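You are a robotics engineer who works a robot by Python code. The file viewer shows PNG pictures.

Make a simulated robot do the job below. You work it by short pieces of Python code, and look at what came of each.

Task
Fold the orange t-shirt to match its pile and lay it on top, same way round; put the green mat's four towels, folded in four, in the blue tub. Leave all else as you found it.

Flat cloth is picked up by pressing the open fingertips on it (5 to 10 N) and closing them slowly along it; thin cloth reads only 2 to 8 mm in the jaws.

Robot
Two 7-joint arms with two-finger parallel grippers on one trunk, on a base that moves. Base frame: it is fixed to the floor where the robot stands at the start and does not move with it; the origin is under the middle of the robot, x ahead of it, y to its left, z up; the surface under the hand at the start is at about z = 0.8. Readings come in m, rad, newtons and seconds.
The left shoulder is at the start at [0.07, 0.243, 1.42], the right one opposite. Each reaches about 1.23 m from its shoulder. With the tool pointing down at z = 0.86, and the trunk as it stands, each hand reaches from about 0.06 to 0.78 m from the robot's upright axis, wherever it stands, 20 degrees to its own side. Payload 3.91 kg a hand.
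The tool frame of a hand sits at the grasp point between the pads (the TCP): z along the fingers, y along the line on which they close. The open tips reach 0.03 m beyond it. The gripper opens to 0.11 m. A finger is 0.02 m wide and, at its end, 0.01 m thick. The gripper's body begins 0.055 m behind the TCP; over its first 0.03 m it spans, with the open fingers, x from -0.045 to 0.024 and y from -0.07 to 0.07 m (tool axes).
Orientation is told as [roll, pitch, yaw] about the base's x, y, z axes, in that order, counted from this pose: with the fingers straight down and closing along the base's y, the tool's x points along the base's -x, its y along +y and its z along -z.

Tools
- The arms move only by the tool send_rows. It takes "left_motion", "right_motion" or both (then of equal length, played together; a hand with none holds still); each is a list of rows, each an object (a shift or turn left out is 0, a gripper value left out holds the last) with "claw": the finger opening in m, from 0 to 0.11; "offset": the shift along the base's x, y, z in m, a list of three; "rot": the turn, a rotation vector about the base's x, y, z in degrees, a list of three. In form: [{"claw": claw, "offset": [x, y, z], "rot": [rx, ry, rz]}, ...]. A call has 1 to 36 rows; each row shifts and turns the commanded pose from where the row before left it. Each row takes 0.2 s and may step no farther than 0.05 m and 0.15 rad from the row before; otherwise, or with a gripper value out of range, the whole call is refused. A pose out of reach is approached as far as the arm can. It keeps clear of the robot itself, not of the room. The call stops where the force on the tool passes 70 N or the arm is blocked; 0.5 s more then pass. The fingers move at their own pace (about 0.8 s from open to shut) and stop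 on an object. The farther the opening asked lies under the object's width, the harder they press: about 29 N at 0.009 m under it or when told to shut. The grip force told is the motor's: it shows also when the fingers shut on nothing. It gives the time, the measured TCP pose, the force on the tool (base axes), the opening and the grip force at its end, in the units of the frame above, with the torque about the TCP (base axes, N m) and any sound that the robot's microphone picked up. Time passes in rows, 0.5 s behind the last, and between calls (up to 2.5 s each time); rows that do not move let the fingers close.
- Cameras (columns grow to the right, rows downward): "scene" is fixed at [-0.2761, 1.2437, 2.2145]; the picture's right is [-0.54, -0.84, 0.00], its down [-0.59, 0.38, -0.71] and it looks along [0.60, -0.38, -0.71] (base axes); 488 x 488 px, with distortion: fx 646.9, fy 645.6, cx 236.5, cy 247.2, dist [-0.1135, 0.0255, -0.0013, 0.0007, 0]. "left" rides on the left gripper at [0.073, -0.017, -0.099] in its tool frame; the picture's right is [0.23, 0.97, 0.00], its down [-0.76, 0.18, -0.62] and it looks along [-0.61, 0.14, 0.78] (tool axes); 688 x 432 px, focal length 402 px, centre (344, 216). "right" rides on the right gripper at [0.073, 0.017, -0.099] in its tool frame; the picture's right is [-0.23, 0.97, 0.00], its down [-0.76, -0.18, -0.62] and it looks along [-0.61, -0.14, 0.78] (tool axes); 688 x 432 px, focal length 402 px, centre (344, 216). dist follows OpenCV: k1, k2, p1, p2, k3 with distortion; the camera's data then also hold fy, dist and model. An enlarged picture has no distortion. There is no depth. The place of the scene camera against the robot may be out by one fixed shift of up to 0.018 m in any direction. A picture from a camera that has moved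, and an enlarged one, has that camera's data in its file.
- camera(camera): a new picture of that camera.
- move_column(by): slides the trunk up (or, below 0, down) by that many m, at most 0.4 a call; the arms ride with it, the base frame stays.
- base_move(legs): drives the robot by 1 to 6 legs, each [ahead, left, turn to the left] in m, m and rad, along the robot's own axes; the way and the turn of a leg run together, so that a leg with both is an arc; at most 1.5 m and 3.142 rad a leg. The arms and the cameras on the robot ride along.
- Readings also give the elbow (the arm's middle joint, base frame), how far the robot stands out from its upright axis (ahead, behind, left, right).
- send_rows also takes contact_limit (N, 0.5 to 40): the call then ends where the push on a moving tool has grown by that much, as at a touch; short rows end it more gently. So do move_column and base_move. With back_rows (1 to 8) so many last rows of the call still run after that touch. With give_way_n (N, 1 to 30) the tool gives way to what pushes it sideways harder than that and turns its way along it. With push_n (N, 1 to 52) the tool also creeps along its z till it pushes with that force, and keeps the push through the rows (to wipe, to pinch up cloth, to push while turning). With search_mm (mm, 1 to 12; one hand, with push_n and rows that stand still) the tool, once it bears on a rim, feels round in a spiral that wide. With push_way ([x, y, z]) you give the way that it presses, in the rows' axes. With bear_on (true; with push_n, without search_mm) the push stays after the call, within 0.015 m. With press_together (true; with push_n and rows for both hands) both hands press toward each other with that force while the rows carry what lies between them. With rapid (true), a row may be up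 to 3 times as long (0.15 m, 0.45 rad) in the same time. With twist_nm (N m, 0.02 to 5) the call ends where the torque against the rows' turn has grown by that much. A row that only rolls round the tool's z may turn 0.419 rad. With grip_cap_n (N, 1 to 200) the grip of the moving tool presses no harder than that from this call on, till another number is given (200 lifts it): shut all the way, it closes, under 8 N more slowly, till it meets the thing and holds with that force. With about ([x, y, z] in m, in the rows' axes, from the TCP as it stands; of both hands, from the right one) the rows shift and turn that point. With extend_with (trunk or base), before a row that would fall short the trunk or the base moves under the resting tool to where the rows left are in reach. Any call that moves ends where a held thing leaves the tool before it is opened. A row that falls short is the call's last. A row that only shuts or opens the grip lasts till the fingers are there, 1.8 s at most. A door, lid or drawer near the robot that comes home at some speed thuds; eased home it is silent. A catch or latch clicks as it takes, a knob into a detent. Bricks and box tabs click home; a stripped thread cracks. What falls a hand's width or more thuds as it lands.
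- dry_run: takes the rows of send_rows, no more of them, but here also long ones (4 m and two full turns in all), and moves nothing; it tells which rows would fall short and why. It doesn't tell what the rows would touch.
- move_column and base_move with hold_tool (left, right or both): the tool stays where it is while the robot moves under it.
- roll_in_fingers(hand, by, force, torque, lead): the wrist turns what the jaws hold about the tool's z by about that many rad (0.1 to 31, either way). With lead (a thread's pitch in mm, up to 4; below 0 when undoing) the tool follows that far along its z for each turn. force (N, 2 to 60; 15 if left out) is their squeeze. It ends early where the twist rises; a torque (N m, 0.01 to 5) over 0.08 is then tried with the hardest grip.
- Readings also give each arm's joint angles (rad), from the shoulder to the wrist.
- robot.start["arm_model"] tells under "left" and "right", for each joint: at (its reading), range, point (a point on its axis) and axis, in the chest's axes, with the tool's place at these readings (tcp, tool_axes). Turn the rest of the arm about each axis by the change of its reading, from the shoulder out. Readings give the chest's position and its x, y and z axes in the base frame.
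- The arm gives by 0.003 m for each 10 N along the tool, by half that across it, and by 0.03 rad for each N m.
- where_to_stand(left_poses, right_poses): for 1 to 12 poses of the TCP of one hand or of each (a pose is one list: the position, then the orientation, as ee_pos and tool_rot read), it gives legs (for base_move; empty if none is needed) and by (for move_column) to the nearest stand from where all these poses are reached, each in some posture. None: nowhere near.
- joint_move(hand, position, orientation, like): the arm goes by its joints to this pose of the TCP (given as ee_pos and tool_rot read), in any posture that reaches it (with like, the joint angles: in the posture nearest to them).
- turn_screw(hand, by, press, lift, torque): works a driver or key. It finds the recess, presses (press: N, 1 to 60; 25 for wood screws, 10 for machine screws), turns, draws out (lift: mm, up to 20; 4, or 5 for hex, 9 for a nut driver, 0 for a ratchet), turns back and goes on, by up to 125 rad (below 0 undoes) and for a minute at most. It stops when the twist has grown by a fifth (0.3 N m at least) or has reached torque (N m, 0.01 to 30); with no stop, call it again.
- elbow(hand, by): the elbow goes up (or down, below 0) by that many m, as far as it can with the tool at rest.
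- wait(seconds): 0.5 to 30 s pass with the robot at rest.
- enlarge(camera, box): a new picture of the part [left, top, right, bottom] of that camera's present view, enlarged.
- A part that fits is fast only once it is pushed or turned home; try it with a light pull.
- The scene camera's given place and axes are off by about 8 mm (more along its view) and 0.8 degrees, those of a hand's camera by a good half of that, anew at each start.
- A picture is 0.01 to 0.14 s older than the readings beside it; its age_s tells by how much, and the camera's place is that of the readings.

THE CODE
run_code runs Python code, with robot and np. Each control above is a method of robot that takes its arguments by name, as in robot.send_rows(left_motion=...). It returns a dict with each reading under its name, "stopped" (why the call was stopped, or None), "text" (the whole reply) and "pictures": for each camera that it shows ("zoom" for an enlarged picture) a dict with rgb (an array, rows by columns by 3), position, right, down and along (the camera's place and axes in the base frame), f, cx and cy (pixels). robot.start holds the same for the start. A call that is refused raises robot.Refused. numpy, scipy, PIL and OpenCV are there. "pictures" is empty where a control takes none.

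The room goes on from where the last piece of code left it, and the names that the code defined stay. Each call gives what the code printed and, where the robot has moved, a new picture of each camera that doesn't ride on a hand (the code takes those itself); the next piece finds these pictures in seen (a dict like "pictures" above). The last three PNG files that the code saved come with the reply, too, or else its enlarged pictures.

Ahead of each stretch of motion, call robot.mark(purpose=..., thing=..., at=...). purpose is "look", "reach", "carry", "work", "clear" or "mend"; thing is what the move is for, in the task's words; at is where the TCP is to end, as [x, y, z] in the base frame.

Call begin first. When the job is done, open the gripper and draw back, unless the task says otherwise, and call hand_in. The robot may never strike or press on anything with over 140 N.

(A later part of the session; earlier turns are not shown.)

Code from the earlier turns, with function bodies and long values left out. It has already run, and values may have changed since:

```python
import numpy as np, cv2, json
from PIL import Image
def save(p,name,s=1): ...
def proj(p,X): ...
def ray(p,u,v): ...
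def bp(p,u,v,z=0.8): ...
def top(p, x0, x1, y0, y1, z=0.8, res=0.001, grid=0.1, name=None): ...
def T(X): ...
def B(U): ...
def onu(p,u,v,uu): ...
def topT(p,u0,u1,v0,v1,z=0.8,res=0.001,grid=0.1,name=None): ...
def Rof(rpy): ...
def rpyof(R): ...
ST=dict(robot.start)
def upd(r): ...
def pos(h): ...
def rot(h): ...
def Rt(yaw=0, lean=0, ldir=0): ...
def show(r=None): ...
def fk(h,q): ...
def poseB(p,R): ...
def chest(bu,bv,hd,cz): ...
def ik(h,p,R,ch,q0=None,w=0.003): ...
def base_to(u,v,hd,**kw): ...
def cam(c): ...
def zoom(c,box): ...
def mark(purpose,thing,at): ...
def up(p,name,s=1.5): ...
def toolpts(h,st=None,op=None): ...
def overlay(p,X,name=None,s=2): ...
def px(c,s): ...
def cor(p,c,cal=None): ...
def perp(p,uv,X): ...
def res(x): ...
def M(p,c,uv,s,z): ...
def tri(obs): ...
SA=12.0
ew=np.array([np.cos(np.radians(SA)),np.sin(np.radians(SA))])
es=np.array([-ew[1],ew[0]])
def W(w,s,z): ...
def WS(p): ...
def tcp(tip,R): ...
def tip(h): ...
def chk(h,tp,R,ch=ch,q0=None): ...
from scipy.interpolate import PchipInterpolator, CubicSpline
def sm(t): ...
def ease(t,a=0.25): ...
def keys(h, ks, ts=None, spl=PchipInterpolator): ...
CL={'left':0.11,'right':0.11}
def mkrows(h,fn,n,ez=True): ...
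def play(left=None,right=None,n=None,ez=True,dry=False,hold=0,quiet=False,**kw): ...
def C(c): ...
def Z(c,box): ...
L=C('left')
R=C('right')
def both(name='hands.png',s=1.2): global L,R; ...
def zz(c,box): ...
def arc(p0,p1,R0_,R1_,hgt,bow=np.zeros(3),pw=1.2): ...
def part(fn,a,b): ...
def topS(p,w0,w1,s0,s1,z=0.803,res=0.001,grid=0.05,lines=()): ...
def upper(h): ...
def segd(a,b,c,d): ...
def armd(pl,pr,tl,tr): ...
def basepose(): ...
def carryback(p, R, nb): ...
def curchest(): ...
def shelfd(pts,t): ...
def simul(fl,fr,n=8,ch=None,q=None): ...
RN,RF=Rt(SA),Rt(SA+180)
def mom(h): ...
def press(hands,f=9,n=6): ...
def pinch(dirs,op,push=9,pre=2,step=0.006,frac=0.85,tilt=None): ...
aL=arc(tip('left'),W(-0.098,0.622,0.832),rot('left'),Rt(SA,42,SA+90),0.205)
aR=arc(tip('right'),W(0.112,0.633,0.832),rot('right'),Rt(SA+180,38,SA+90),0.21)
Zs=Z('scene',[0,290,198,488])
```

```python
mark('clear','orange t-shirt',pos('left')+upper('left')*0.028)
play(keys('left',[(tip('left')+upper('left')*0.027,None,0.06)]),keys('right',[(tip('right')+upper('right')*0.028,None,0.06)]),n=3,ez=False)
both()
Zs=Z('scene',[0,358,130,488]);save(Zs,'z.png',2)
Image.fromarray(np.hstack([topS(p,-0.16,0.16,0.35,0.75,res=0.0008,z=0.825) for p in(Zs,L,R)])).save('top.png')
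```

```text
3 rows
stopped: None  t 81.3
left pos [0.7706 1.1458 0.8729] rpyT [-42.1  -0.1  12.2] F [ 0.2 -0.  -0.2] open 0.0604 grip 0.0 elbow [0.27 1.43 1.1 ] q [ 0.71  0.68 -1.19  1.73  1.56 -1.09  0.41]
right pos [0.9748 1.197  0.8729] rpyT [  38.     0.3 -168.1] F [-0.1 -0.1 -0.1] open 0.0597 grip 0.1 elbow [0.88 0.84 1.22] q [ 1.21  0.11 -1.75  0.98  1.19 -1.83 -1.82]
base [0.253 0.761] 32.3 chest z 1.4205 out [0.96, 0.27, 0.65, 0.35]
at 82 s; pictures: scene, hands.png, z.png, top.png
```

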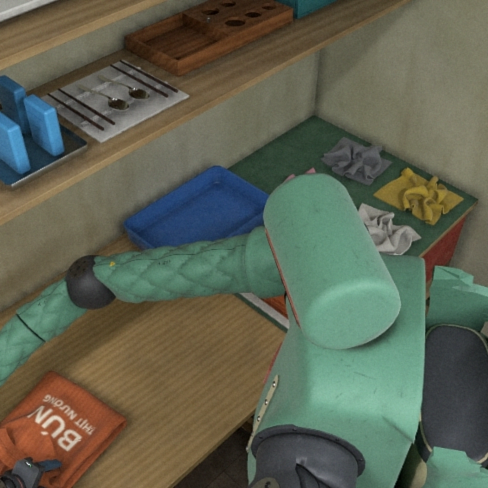

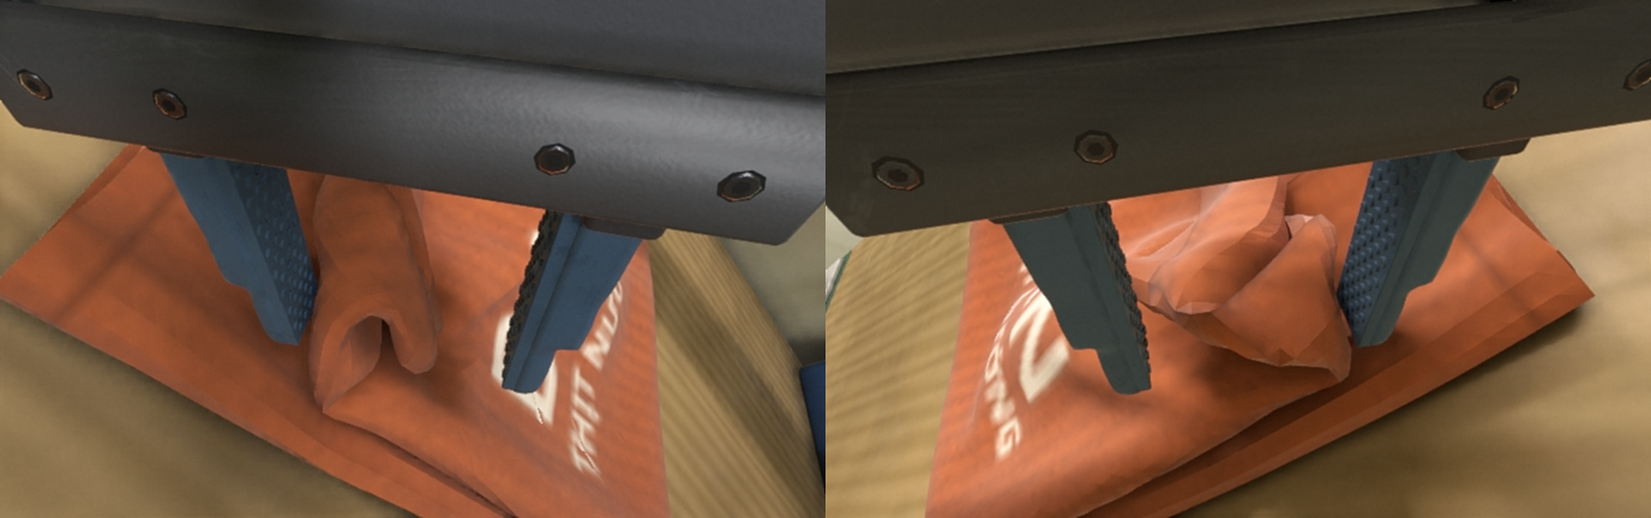

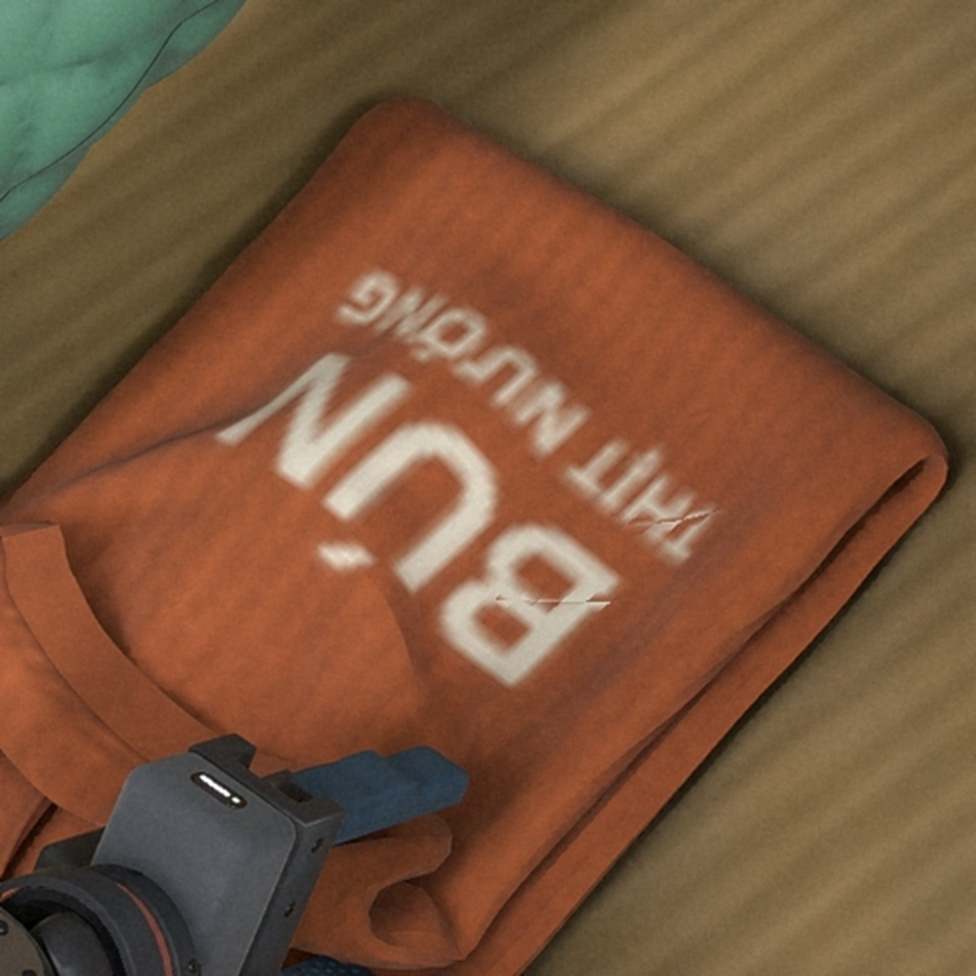

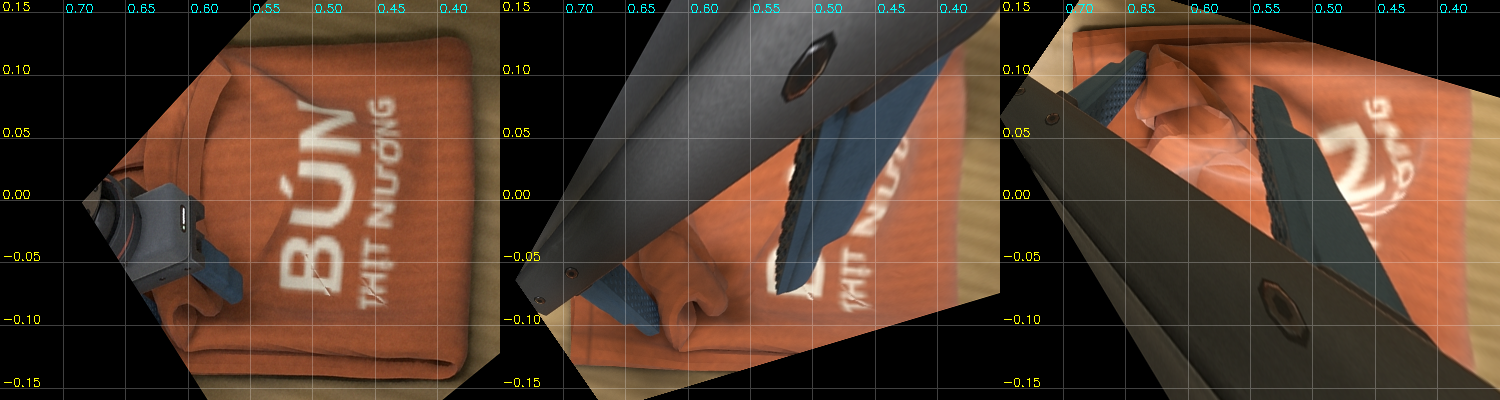

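```python
RNb,RFb=Rt(SA,5,SA-90),Rt(SA+180,5,SA-90)
fl=keys('left',[(W(-0.090,0.594,0.845),Rt(SA,5,SA+90),0.07),(W(-0.088,0.598,0.831),RNb,0.07),(W(-0.088,0.68,0.828),None,0.07),(W(-0.088,0.752,0.824),None,0.07),(W(-0.09,0.745,0.87),RN,0.07)],ts=[0.34,0.46,0.66,0.85,1])
fr=keys('right',[(W(0.100,0.596,0.845),Rt(SA+180,5,SA+90),0.07),(W(0.098,0.600,0.831),RFb,0.07),(W(0.098,0.68,0.828),None,0.07),(W(0.098,0.752,0.824),None,0.07),(W(0.10,0.745,0.87),RF,0.07)],ts=[0.34,0.46,0.66,0.85,1])
play(fl,fr,n=17,ez=False,dry=True)
mark('work','orange t-shirt',W(-0.09,0.745,0.9))
play(fl,fr,n=17,ez=False)
both()
Zs=Z('scene',[0,358,130,488]);save(Zs,'z.png',2)
Image.fromarray(np.hstack([topS(p,-0.16,0.16,0.35,0.78,res=0.0008,z=0.815) for p in(Zs,L,R)])).save('top.png')
```

```text
17 every row is in reach
17 rows
stopped: None  t 85.9
left pos [0.7537 1.2683 0.8997] rpyT [ 0.1 -0.2 11.9] F [-0.2  0.1  0.3] open 0.0704 grip 0.0 elbow [0.3  1.48 1.18] q [ 0.97  0.73 -1.42  1.82  1.07 -1.43  0.73]
right pos [0.9395 1.3065 0.8995] rpyT [  -0.3    0.  -167.9] F [-0.3  0.2 -0.2] open 0.0699 grip 0.0 elbow [0.89 0.81 1.21] q [ 1.17  0.18 -1.54  1.14  1.22 -1.36 -1.79]
base [0.253 0.761] 32.3 chest z 1.4201 out [0.96, 0.27, 0.66, 0.38]
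at 86 s; pictures: scene, hands.png, z.png, top.png
```

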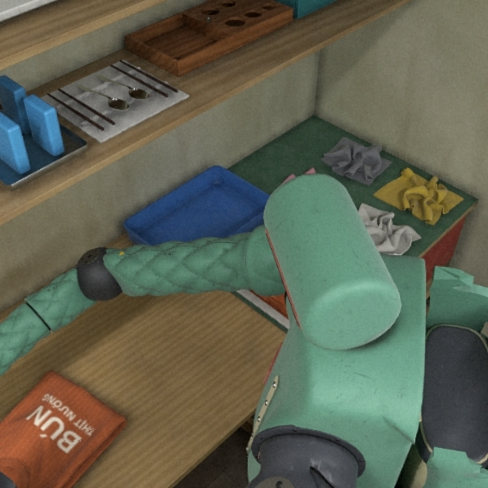

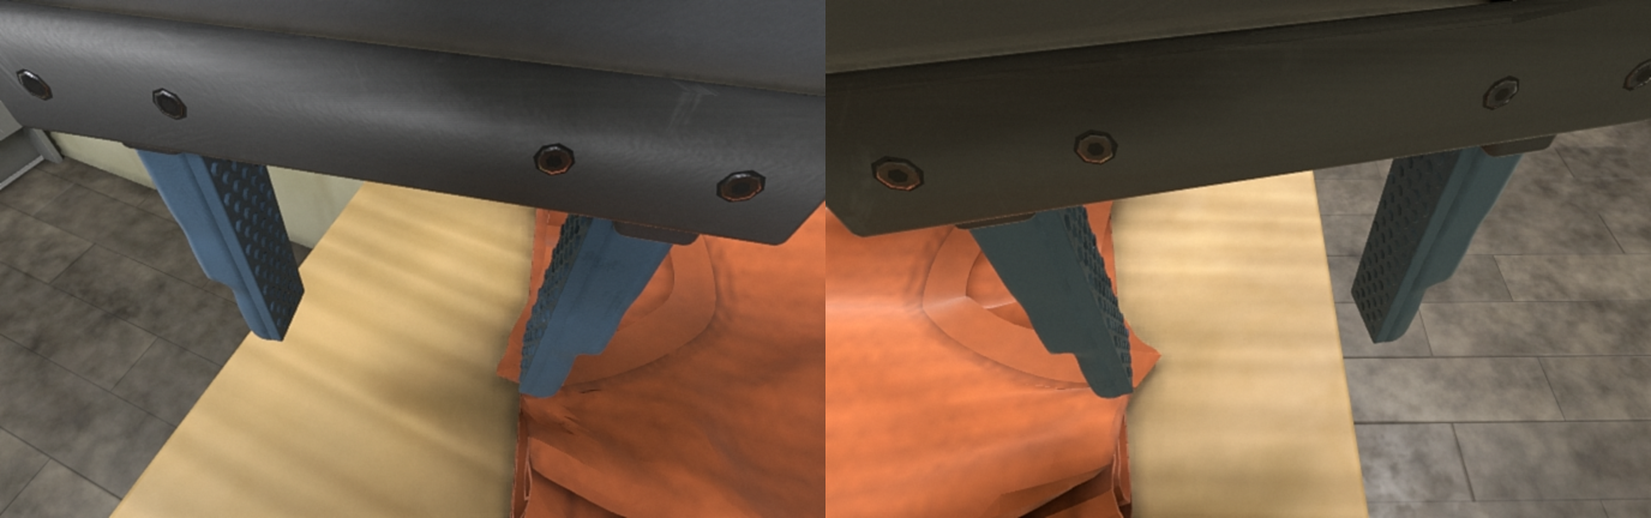

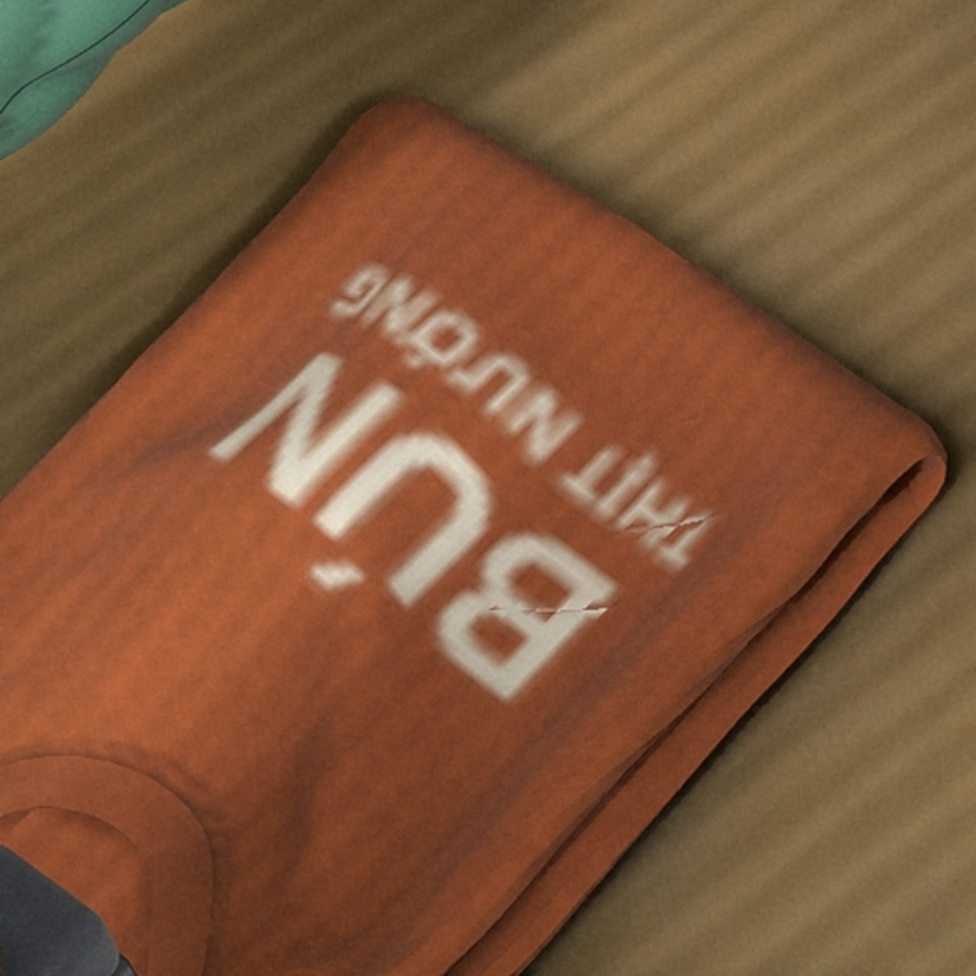

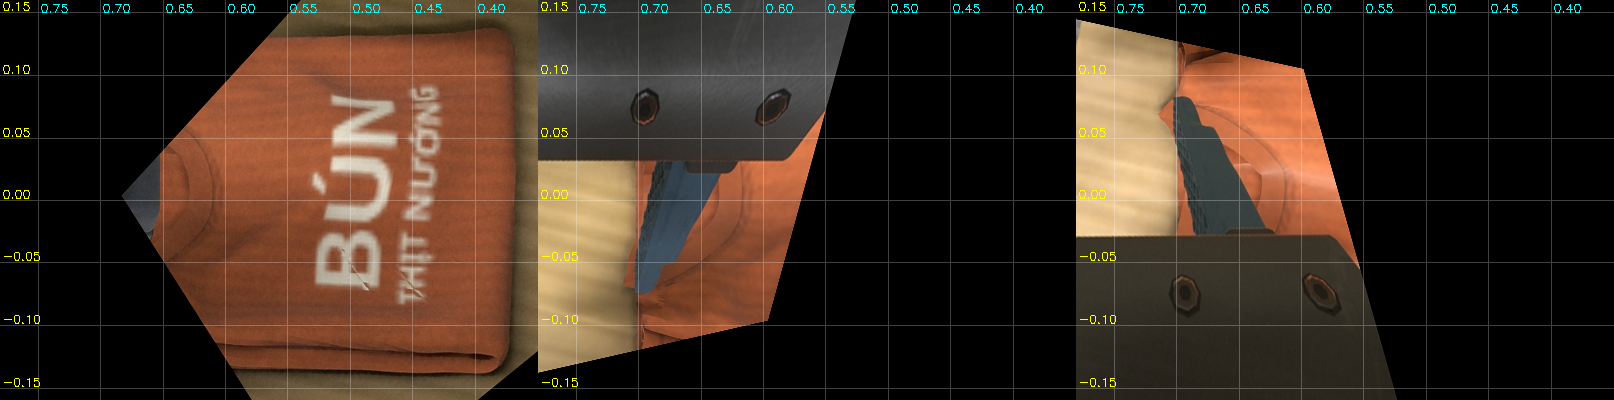

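```python
mark('reach','orange t-shirt',W(-0.092,0.645,0.838))
play(keys('left',[(W(-0.093,0.655,0.855),RN,0.072),(W(-0.093,0.645,0.816),RN,0.072)],ts=[0.62,1]),keys('right',[(W(0.096,0.655,0.855),RF,0.072),(W(0.096,0.645,0.816),RF,0.072)],ts=[0.62,1]),n=6,quiet=True)
press(['left','right'],10,7)
both()
```

```text
left F tool [ 1.3  0.1 -9.1] centre of pressure (tool x,y) [0.0022 0.0016] tip [0.7725 1.1696 0.8083] y axis [-0.2   0.98  0.  ]
right F tool [-1.   0.  -9.8] centre of pressure (tool x,y) [0.0047 0.0154] tip [0.9572 1.2088 0.8075] y axis [ 0.21 -0.98  0.01]
at 90 s; pictures: scene, hands.png
```

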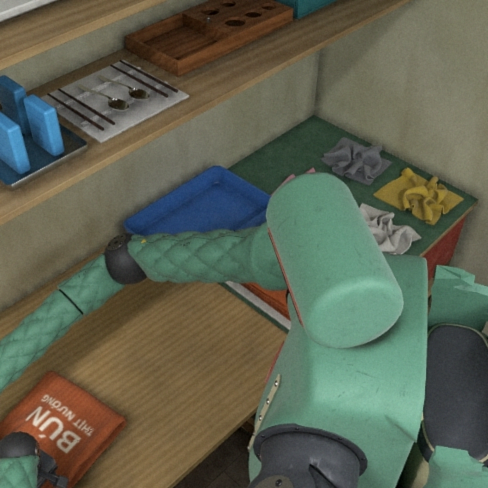

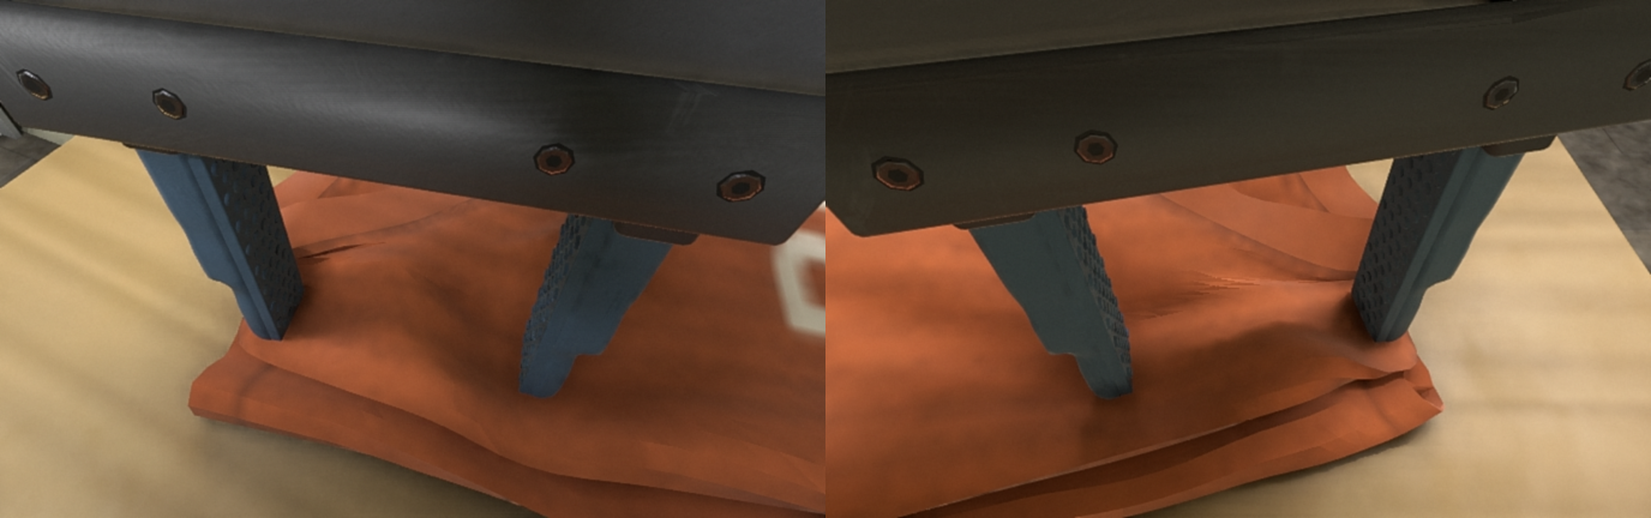

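```python
mark('work','orange t-shirt',W(-0.093,0.63,0.838))
pinch({'left':-es,'right':-es},0.072,push=10,pre=1,frac=0.5,tilt={'right':np.r_[-ew*0.2,0]})
print(WS(tip('left')),WS(tip('right')))
both()
Image.fromarray(np.hstack([zz('left',[184,0,544,226]),zz('right',[144,0,504,226])])).save('z.png')
```

```text
stopped: None  t 93.4
left pos [0.776  1.1538 0.8406] rpyT [ 0.1  0.  12.1] F [0.2 3.5 9.9] open 0.0105 grip 27.7 elbow [0.36 1.42 1.13] q [ 0.91  0.56 -1.48  1.77  0.96 -1.42  0.87]
right pos [0.9596 1.1938 0.8387] rpyT [   0.2    0.  -168. ] F [-1.9  3.  10.5] open 0.0122 grip 27.2 elbow [0.91 0.71 1.18] q [ 1.1   0.36 -1.57  1.3   1.17 -1.3  -1.79]
base [0.253 0.761] 32.3 chest z 1.4204 out [0.92, 0.27, 0.58, 0.48]
[-0.09197216  0.62863455] [0.09583824 0.62938123]
at 94 s; pictures: scene, hands.png, z.png
```

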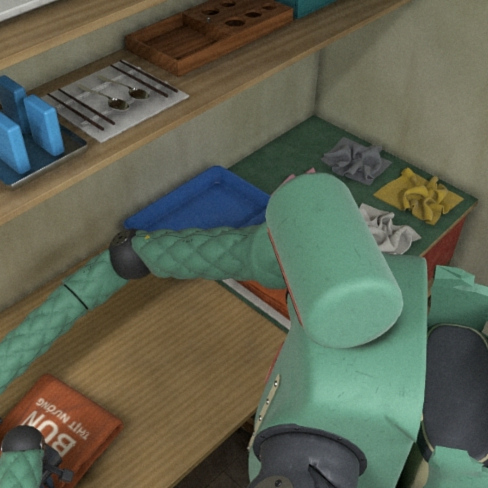

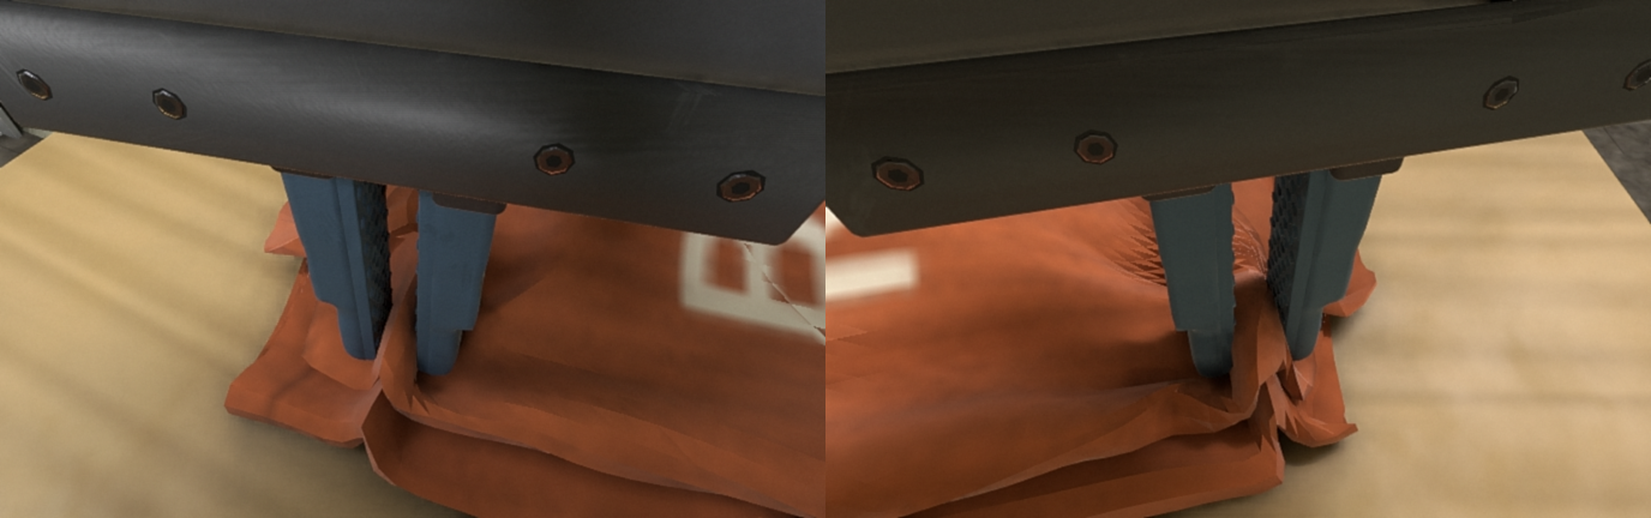

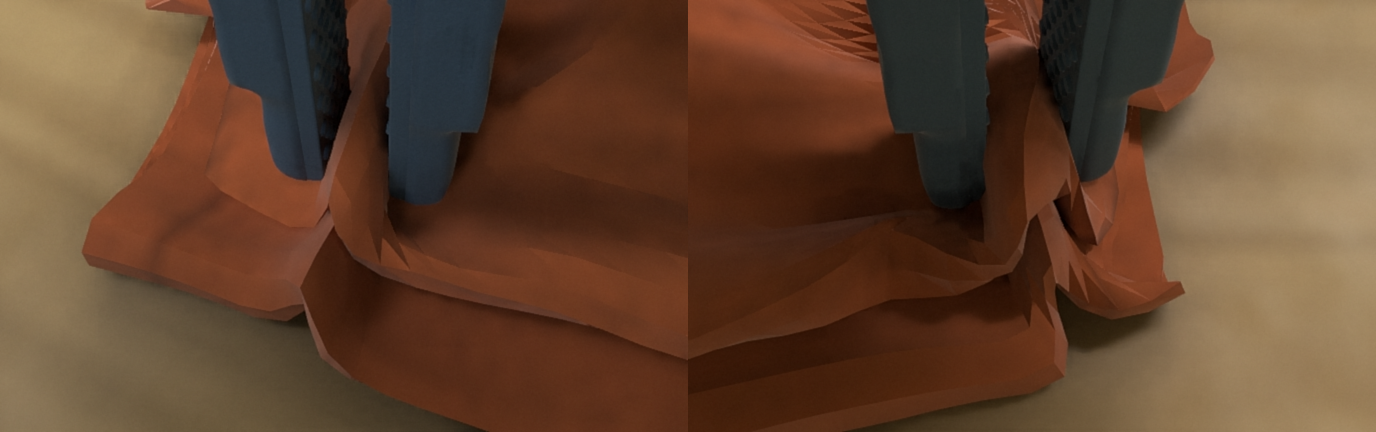

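```python
HS=np.linalg.norm(tip('left')[:2]-tip('right')[:2])/2;print(HS)
def pair(c,ang,lean=0,hs=None):
    # c: midpoint of the tips; ang: direction (deg) in which the held edge points; left hand on the left of it; lean>0: wrists lean forward
    hs=hs or HS;n=np.array([-np.sin(np.radians(ang)),np.cos(np.radians(ang)),0]);c=np.array(c,float)
    return (c+n*hs,Rt(ang-90,lean,ang),None),(c-n*hs,Rt(ang+90,lean,ang),None)
def pairpath(ks,ts=None,spl=PchipInterpolator):
    K=np.array([list(k[0])+[k[1],k[2],k[3] if len(k)>3 else HS] for k in ks],float)
    ts=np.linspace(0,1,len(ks)) if ts is None else np.array(ts);f=spl(ts,K)
    def g(t):
        k=f(float(np.clip(t,0,1)));return pair(k[:3],k[3],k[4],k[5])
    return (lambda t:g(t)[0]),(lambda t:g(t)[1])
NB=(0.22,0.60,-20)
c0=(tip('left')+tip('right'))/2
pc,_=carryback([0.62,0.235,1.14],np.eye(3),NB);an=basepose()[2]-NB[2];print(pc,an)
fl,fr=pairpath([(c0,102,0),(W(-0.005,0.565,0.91),102,-10),(W(-0.03,0.47,1.03),92,-22),(pc,an,-35)],ts=[0,0.25,0.52,1])
q=simul(fl,fr,6)
play(fl,fr,n=16,dry=True)
dl,dr=pairpath([([0.62,0.235,1.14],0,-35),([0.75,0.235,1.0],0,-35),([0.88,0.235,0.87],0,-10)])
simul(dl,dr,4,ch=chest(*NB,1.42),q=q);
```

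```text
0.09390593985826853
[0.78593446 0.85477704 1.14      ] 52.307440492413534
0.00 l e0.000 q[ 0.9  0.6 -1.5  1.7  1.  -1.4  0.9] elb[0.37 1.42 1.13] shelf0.42 rwall1.49 r e0.000 q[ 1.1  0.3 -1.6  1.3  1.2 -1.3 -1.8] elb[0.91 0.72 1.18] shelf0.22 rwall1.08 d0.18
0.17 l e0.000 q[ 1.   0.5 -1.5  1.8  1.  -1.6  1. ] elb[0.41 1.41 1.15] shelf0.36 rwall1.49 r e0.000 q[ 1.1  0.5 -1.5  1.5  1.2 -1.3 -1.8] elb[0.94 0.64 1.2 ] shelf0.19 rwall1.08 d0.18
0.33 l e0.000 q[ 1.1  0.4 -1.5  1.9  1.  -1.8  1.1] elb[0.47 1.39 1.17] shelf0.30 rwall1.49 r e0.000 q[ 1.1  0.7 -1.4  1.7  1.2 -1.2 -1.7] elb[0.95 0.55 1.23] shelf0.16 rwall1.04 d0.18
0.50 l e0.000 q[ 1.2  0.3 -1.5  2.   1.  -2.   1.1] elb[0.53 1.36 1.21] shelf0.27 rwall1.42 r e0.000 q[ 1.1  0.9 -1.4  1.9  1.3 -1.2 -1.6] elb[0.94 0.45 1.26] shelf0.14 rwall0.93 d0.19
0.67 l e0.000 q[ 1.3  0.2 -1.7  2.1  1.1 -2.   1.1] elb[0.58 1.34 1.29] shelf0.27 rwall1.36 r e0.000 q[ 1.1  1.1 -1.3  2.1  1.2 -1.1 -1.4] elb[0.91 0.35 1.29] shelf0.13 rwall0.84 d0.19
0.83 l e0.000 q[ 1.5  0.1 -1.7  2.2  1.1 -2.   1.1] elb[0.62 1.32 1.35] shelf0.31 rwall1.32 r e0.000 q[ 1.   1.2 -1.3  2.3  1.1 -1.  -1.1] elb[0.87 0.27 1.33] shelf0.15 rwall0.75 d0.19
1.00 l e0.000 q[ 1.5  0.1 -1.8  2.3  1.  -1.9  0.9] elb[0.63 1.31 1.39] shelf0.36 rwall1.30 r e0.031 q[ 1.1  1.4 -1.3  2.5  1.  -1.  -0.8] elb[0.82 0.21 1.37] shelf0.18 rwall0.69 d0.19
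19 right hand would fall short: row 17, 18, 19 (row 17: joint 4 at its end (1 is at the shoulder); short by 0.003 m and 0.017 rad; the last pose is in reach with the trunk moved by -0.3 m; with extend_with the robot looks for a place from which the rows are in reach)
0.00 l e0.000 q[ 1.5  0.1 -1.8  2.3  1.  -1.9  0.9] elb[0.88 0.64 1.39] shelf0.12 rwall0.81 r e0.031 q[ 1.1  1.4 -1.4  2.5  1.  -1.  -0.8] elb[ 0.13 -0.19  1.37] shelf0.45 rwall0.30 d0.19
0.25 l e0.000 q[ 1.5  0.2 -1.9  2.2  0.9 -1.8  0.8] elb[0.89 0.68 1.37] shelf0.11 rwall0.81 r e0.000 q[ 1.   1.3 -1.4  2.4  0.7 -1.  -0.6] elb[ 0.19 -0.19  1.33] shelf0.44 rwall0.30 d0.19
0.50 l e0.000 q[ 1.5  0.2 -2.   2.1  0.8 -1.7  0.7] elb[0.9  0.71 1.35] shelf0.11 rwall0.81 r e0.000 q[ 1.   1.1 -1.4  2.2  0.6 -1.  -0.6] elb[ 0.25 -0.18  1.28] shelf0.42 rwall0.31 d0.19
0.75 l e0.000 q[ 1.4  0.3 -2.   1.9  0.8 -1.4  0.6] elb[0.9  0.75 1.32] shelf0.12 rwall0.81 r e0.000 q[ 1.   1.  -1.5  2.   0.8 -1.  -0.7] elb[ 0.33 -0.15  1.25] shelf0.38 rwall0.33 d0.19
1.00 l e0.000 q[ 1.3  0.4 -1.9  1.7  1.1 -1.2  0.2] elb[0.89 0.79 1.28] shelf0.15 rwall0.81 r e0.000 q[ 1.1  0.8 -1.5  1.7  1.1 -1.2 -0.9] elb[ 0.43 -0.1   1.22] shelf0.34 rwall0.38 d0.19
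at 95 s; pictures: scene
```

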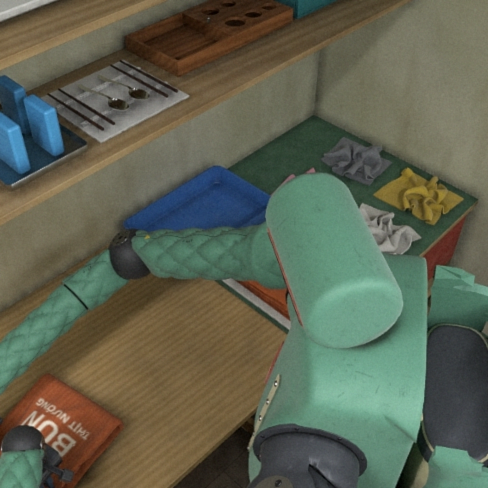

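```python
NB=(0.05,0.50,-15)
pc,_=carryback([0.62,0.235,1.135],np.eye(3),NB);an=basepose()[2]-NB[2];print(pc,an)
fl,fr=pairpath([(c0,102,0),(W(-0.005,0.575,0.91),102,-8),(W(-0.03,0.52,1.03),88,-18),(pc,an,-32)],ts=[0,0.25,0.52,1])
q=simul(fl,fr,6)
play(fl,fr,n=16,dry=True)
dl,dr=pairpath([([0.62,0.235,1.135],0,-32),([0.75,0.235,1.0],0,-32),([0.88,0.235,0.87],0,0)])
simul(dl,dr,4,ch=chest(*NB,1.42),q=q);
```

```text
[0.83381149 1.00069022 1.135     ] 47.307440492413534
0.00 l e0.000 q[ 0.9  0.6 -1.5  1.7  1.  -1.4  0.9] elb[0.37 1.42 1.13] shelf0.42 rwall1.49 r e0.000 q[ 1.1  0.3 -1.6  1.3  1.2 -1.3 -1.8] elb[0.91 0.72 1.18] shelf0.22 rwall1.08 d0.18
0.17 l e0.000 q[ 1.   0.5 -1.5  1.8  1.  -1.6  1. ] elb[0.4  1.42 1.15] shelf0.36 rwall1.49 r e0.000 q[ 1.1  0.5 -1.5  1.5  1.2 -1.3 -1.8] elb[0.94 0.65 1.21] shelf0.19 rwall1.08 d0.18
0.33 l e0.000 q[ 1.1  0.5 -1.5  1.9  1.  -1.8  1.1] elb[0.44 1.41 1.18] shelf0.31 rwall1.49 r e0.000 q[ 1.1  0.6 -1.5  1.7  1.2 -1.3 -1.7] elb[0.95 0.58 1.23] shelf0.16 rwall1.06 d0.18
0.50 l e0.000 q[ 1.2  0.4 -1.5  2.   1.  -1.9  1. ] elb[0.48 1.41 1.22] shelf0.28 rwall1.48 r e0.000 q[ 1.1  0.8 -1.4  1.9  1.2 -1.2 -1.5] elb[0.95 0.5  1.26] shelf0.14 rwall0.98 d0.19
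0.67 l e0.000 q[ 1.2  0.4 -1.6  2.1  1.  -1.9  0.9] elb[0.5  1.41 1.26] shelf0.28 rwall1.46 r e0.000 q[ 1.1  0.9 -1.3  2.   1.2 -1.2 -1.2] elb[0.94 0.43 1.27] shelf0.13 rwall0.92 d0.19
0.83 l e0.000 q[ 1.3  0.4 -1.6  2.2  1.  -1.9  0.7] elb[0.51 1.42 1.3 ] shelf0.30 rwall1.45 r e0.000 q[ 1.1  1.  -1.3  2.2  1.  -1.2 -0.9] elb[0.92 0.38 1.28] shelf0.13 rwall0.87 d0.19
1.00 l e0.000 q[ 1.4  0.5 -1.6  2.3  0.9 -1.8  0.4] elb[0.49 1.44 1.34] shelf0.31 rwall1.46 r e0.000 q[ 1.1  1.  -1.2  2.4  0.8 -1.4 -0.5] elb[0.91 0.36 1.28] shelf0.13 rwall0.85 d0.19
17 every row is in reach
0.00 l e0.000 q[ 1.4  0.5 -1.6  2.3  0.9 -1.8  0.4] elb[0.71 0.78 1.34] shelf0.29 rwall0.81 r e0.000 q[ 1.1  1.  -1.2  2.3  0.8 -1.4 -0.5] elb[ 0.2  -0.26  1.28] shelf0.45 rwall0.23 d0.19
0.25 l e0.000 q[ 1.4  0.5 -1.7  2.1  0.8 -1.7  0.3] elb[0.7  0.81 1.32] shelf0.30 rwall0.81 r e0.000 q[ 1.   0.9 -1.3  2.2  0.8 -1.3 -0.6] elb[ 0.24 -0.23  1.25] shelf0.43 rwall0.25 d0.19
0.50 l e0.000 q[ 1.3  0.5 -1.8  2.   0.7 -1.5  0.3] elb[0.7  0.81 1.29] shelf0.32 rwall0.81 r e0.000 q[ 1.   0.8 -1.3  2.   0.7 -1.2 -0.6] elb[ 0.27 -0.21  1.21] shelf0.42 rwall0.28 d0.19
0.75 l e0.000 q[ 1.3  0.5 -1.7  1.7  0.9 -1.3  0.1] elb[0.69 0.81 1.27] shelf0.33 rwall0.81 r e0.000 q[ 1.   0.7 -1.3  1.7  0.9 -1.2 -0.8] elb[ 0.34 -0.16  1.19] shelf0.36 rwall0.33 d0.19
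1.00 l e0.000 q[ 1.2  0.4 -1.6  1.3  1.3 -1.3 -0.4] elb[0.68 0.77 1.22] shelf0.31 rwall0.81 r e0.000 q[ 1.1  0.4 -1.3  1.2  1.1 -1.4 -1.1] elb[ 0.43 -0.06  1.18] shelf0.32 rwall0.42 d0.19
at 95 s; pictures: scene
```

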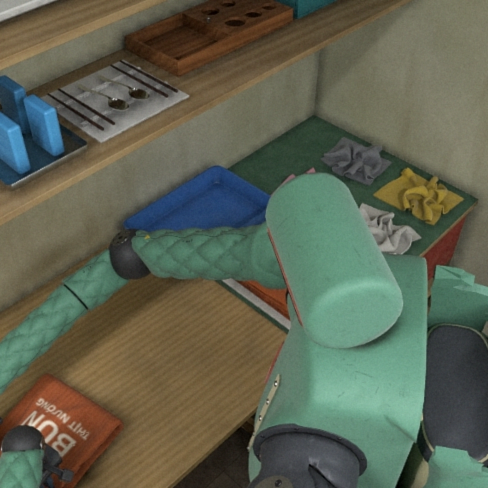

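```python
mark('carry','orange t-shirt',[0.88,0.33,0.89])
play(part(fl,0,0.5),part(fr,0,0.5),n=8)
both()
save(Z('scene',[0,290,198,488]),'z.png',2)
```

```text
9 rows
stopped: None  t 98.2
left pos [0.7664 1.0541 1.0485] rpyT [17.3  0.4 -0.7] F [ 0.5 -0.  -0.4] open 0.0099 grip 25.8 elbow [0.5  1.42 1.28] q [ 1.29  0.41 -1.66  2.05  1.1  -1.78  1.08]
right pos [0.9543 1.0523 1.0476] rpyT [-1.710e+01 -1.000e-01  1.792e+02] F [-0.4  0.4 -0.6] open 0.0117 grip 25.0 elbow [0.95 0.49 1.26] q [ 1.14  0.79 -1.39  1.9   1.21 -1.25 -1.47]
base [0.253 0.761] 32.3 chest z 1.4205 out [0.81, 0.27, 0.5, 0.69]
at 99 s; pictures: scene, hands.png, z.png
```

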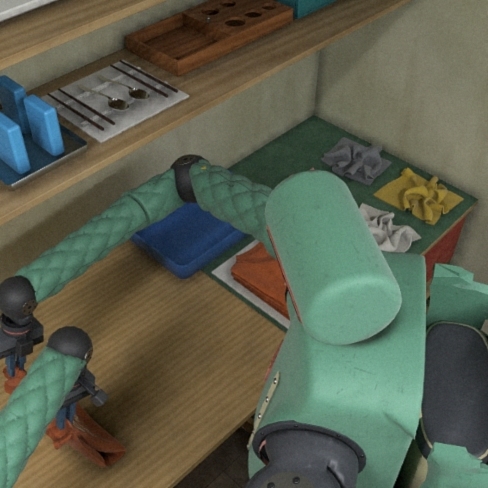

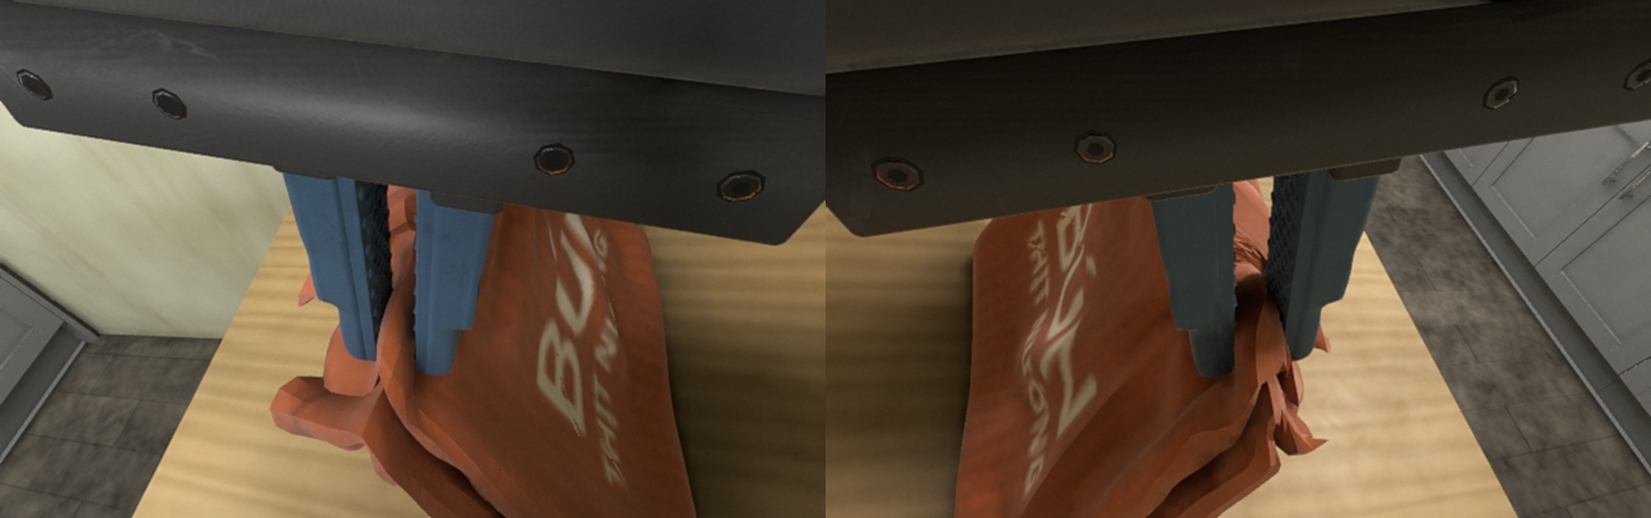

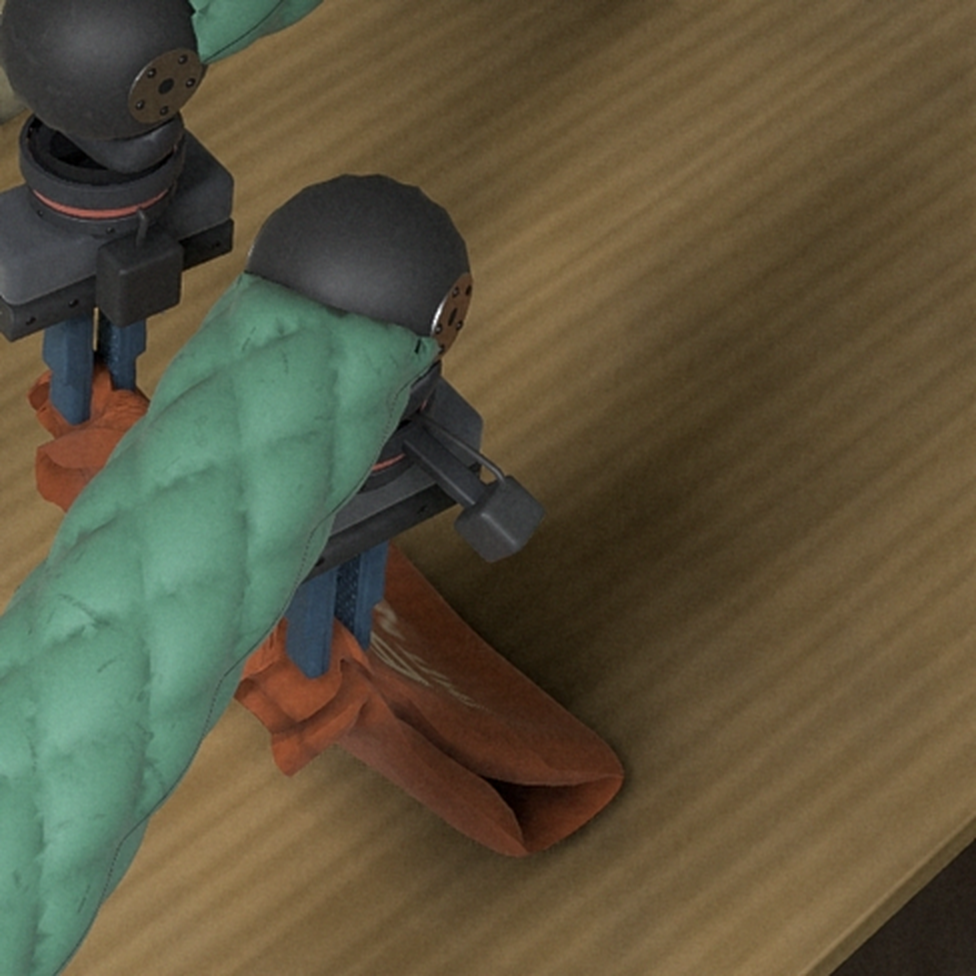

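```python
play(part(fl,0.5,1),part(fr,0.5,1),n=10)
eR=T(ST['right_elbow'])
if np.hypot(max(1.0-eR[0],0),max(1.383-eR[2],0))>0.1 and ST['left_opening']>0.007 and ST['right_opening']>0.007:
    base_to(*NB)
both()
Zs=Z('scene',[200,160,420,380]);save(Zs,'z.png',2)
```

```text
10 rows
stopped: None  t 104.6
left pos [0.7526 1.0529 1.1609] rpyT [ 31.7  -0.3 -42.8] F [ 0.6 -0.4 -0.7] open 0.0092 grip 23.2 elbow [0.51 1.43 1.44] q [ 1.64  0.42 -1.85  2.28  0.98 -1.65  0.6 ]
right pos [0.8928 0.9252 1.1602] rpyT [-32.    0.  137.4] F [-0.   0.3 -0.6] open 0.0114 grip 23.9 elbow [0.91 0.36 1.29] q [ 1.07  1.05 -1.24  2.37  0.84 -1.37 -0.54]
base [0.253 0.761] 32.3 chest z 1.4206 out [0.67, 0.27, 0.51, 0.78]
stopped: None  t 107.5
left pos [0.6051 0.3336 1.1591] rpyT [ 31.6  -0.4 -90.3] F [ 0.2 -0.4 -0.3] open 0.0087 grip 22.1 elbow [0.72 0.77 1.44] q [ 1.64  0.43 -1.85  2.28  0.97 -1.64  0.59]
right pos [0.6046 0.1438 1.1599] rpyT [-31.9   0.1  89.8] F [ 0.3  0.8 -1. ] open 0.0111 grip 22.8 elbow [ 0.2  -0.25  1.29] q [ 1.08  1.04 -1.24  2.37  0.84 -1.37 -0.53]
base [0.047 0.504] -15.5 chest z 1.4206 out [0.67, 0.27, 0.52, 0.78]
at 108 s; pictures: scene, hands.png, z.png
```

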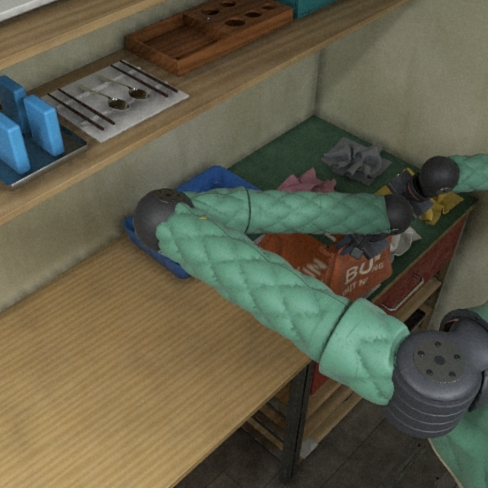

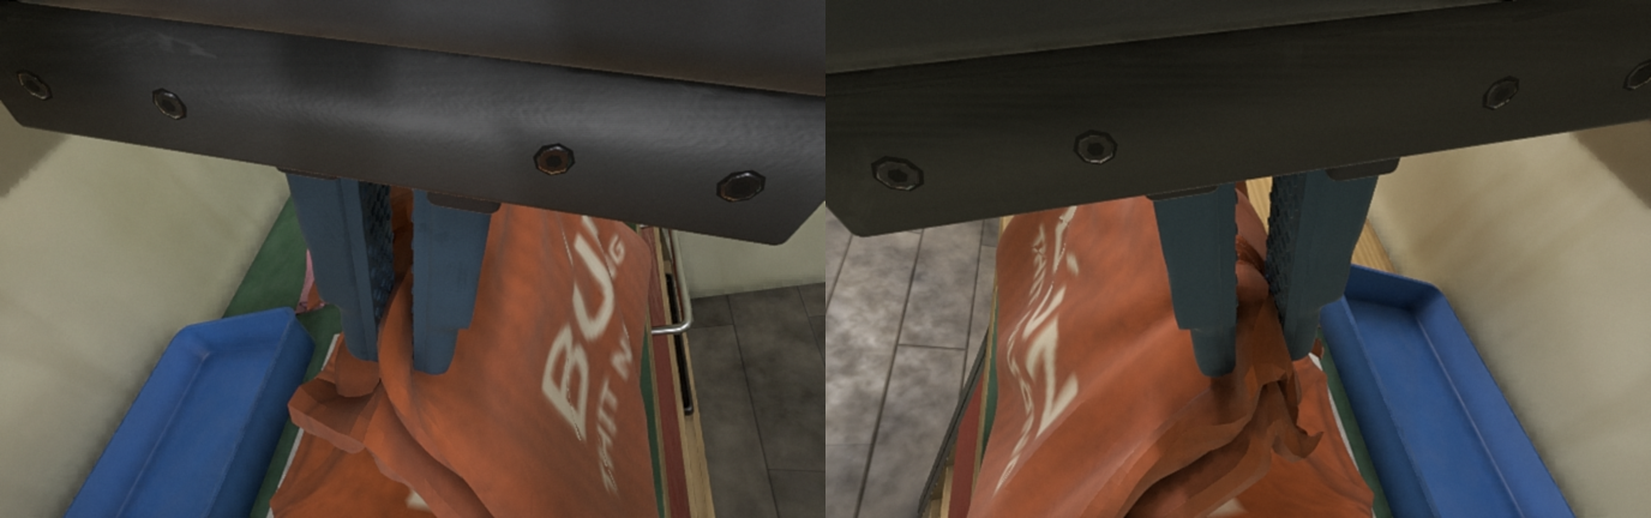

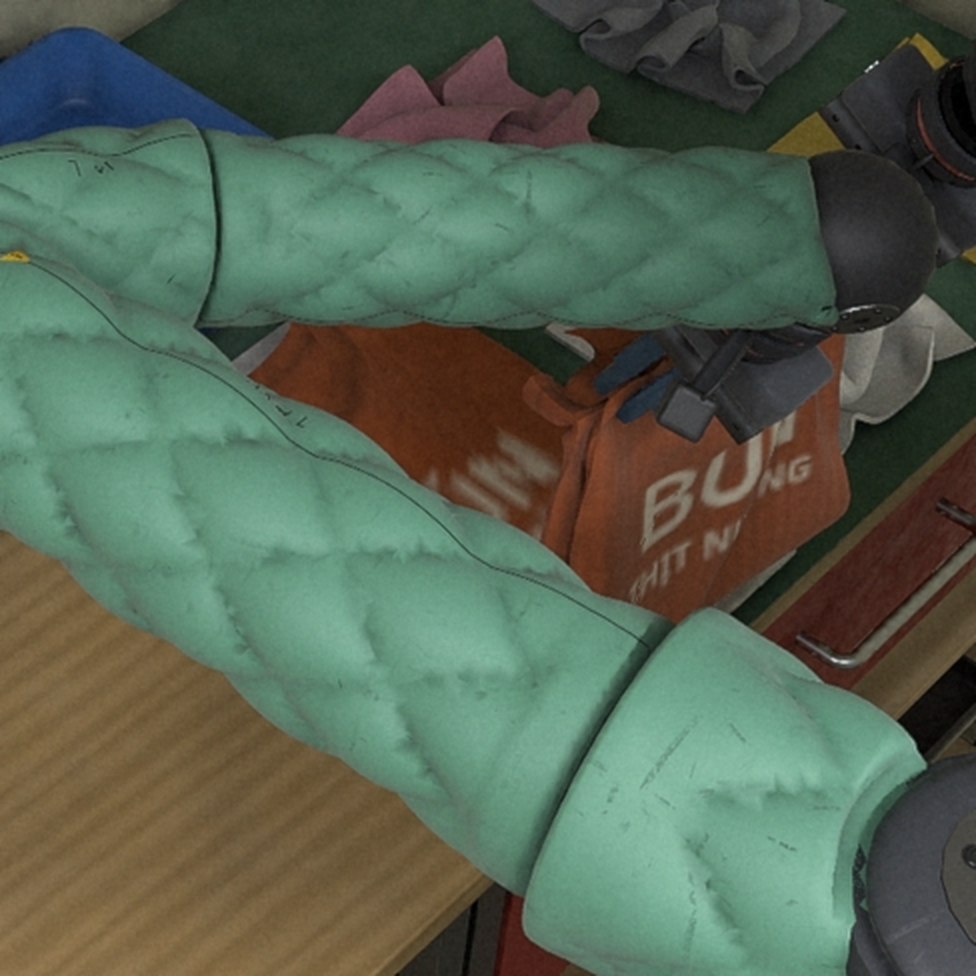

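```python
c0=(tip('left')+tip('right'))/2;print(c0)
V0=0.236
dl,dr=pairpath([(c0,-0.3,-32),([0.667,V0,1.088],0,-32),([0.735,V0,1.024],0,-32),([0.80,V0,0.958],0,-28),([0.853,V0,0.903],0,-17),([0.881,V0,0.870],0,-5)],ts=[0,0.19,0.43,0.66,0.87,1])
play(dl,dr,n=18,dry=True)
mark('carry','orange t-shirt',[0.881,V0+HS,0.90])
play(dl,dr,n=18)
both()
Zs=Z('scene',[200,200,380,380]);save(Zs,'z.png',2)
Image.fromarray(np.hstack([topT(p,0.55,1.05,0.05,0.42,z=0.855,res=0.0008,grid=0.05) for p in(Zs,L,R)])).save('top.png')
```

```text
[0.62060806 0.23848109 1.13398764]
18 every row is in reach
18 rows
stopped: None  t 114.5
left pos [0.8764 0.3293 0.9012] rpyT [  4.9  -0.1 -89.8] F [-0.8 -0.1  1.5] open 0.0083 grip 21.0 elbow [0.71 0.77 1.31] q [ 1.37  0.41 -1.89  1.42  1.33 -1.13 -0.19]
right pos [0.876  0.1417 0.9015] rpyT [-5.2 -0.3 90.1] F [-0.4  0.6  1.9] open 0.0107 grip 22.3 elbow [ 0.41 -0.08  1.19] q [ 1.07  0.51 -1.38  1.34  1.11 -1.33 -1.01]
base [0.048 0.504] -15.4 chest z 1.4204 out [0.95, 0.27, 0.52, 0.57]
at 115 s; pictures: scene, hands.png, z.png, top.png
```

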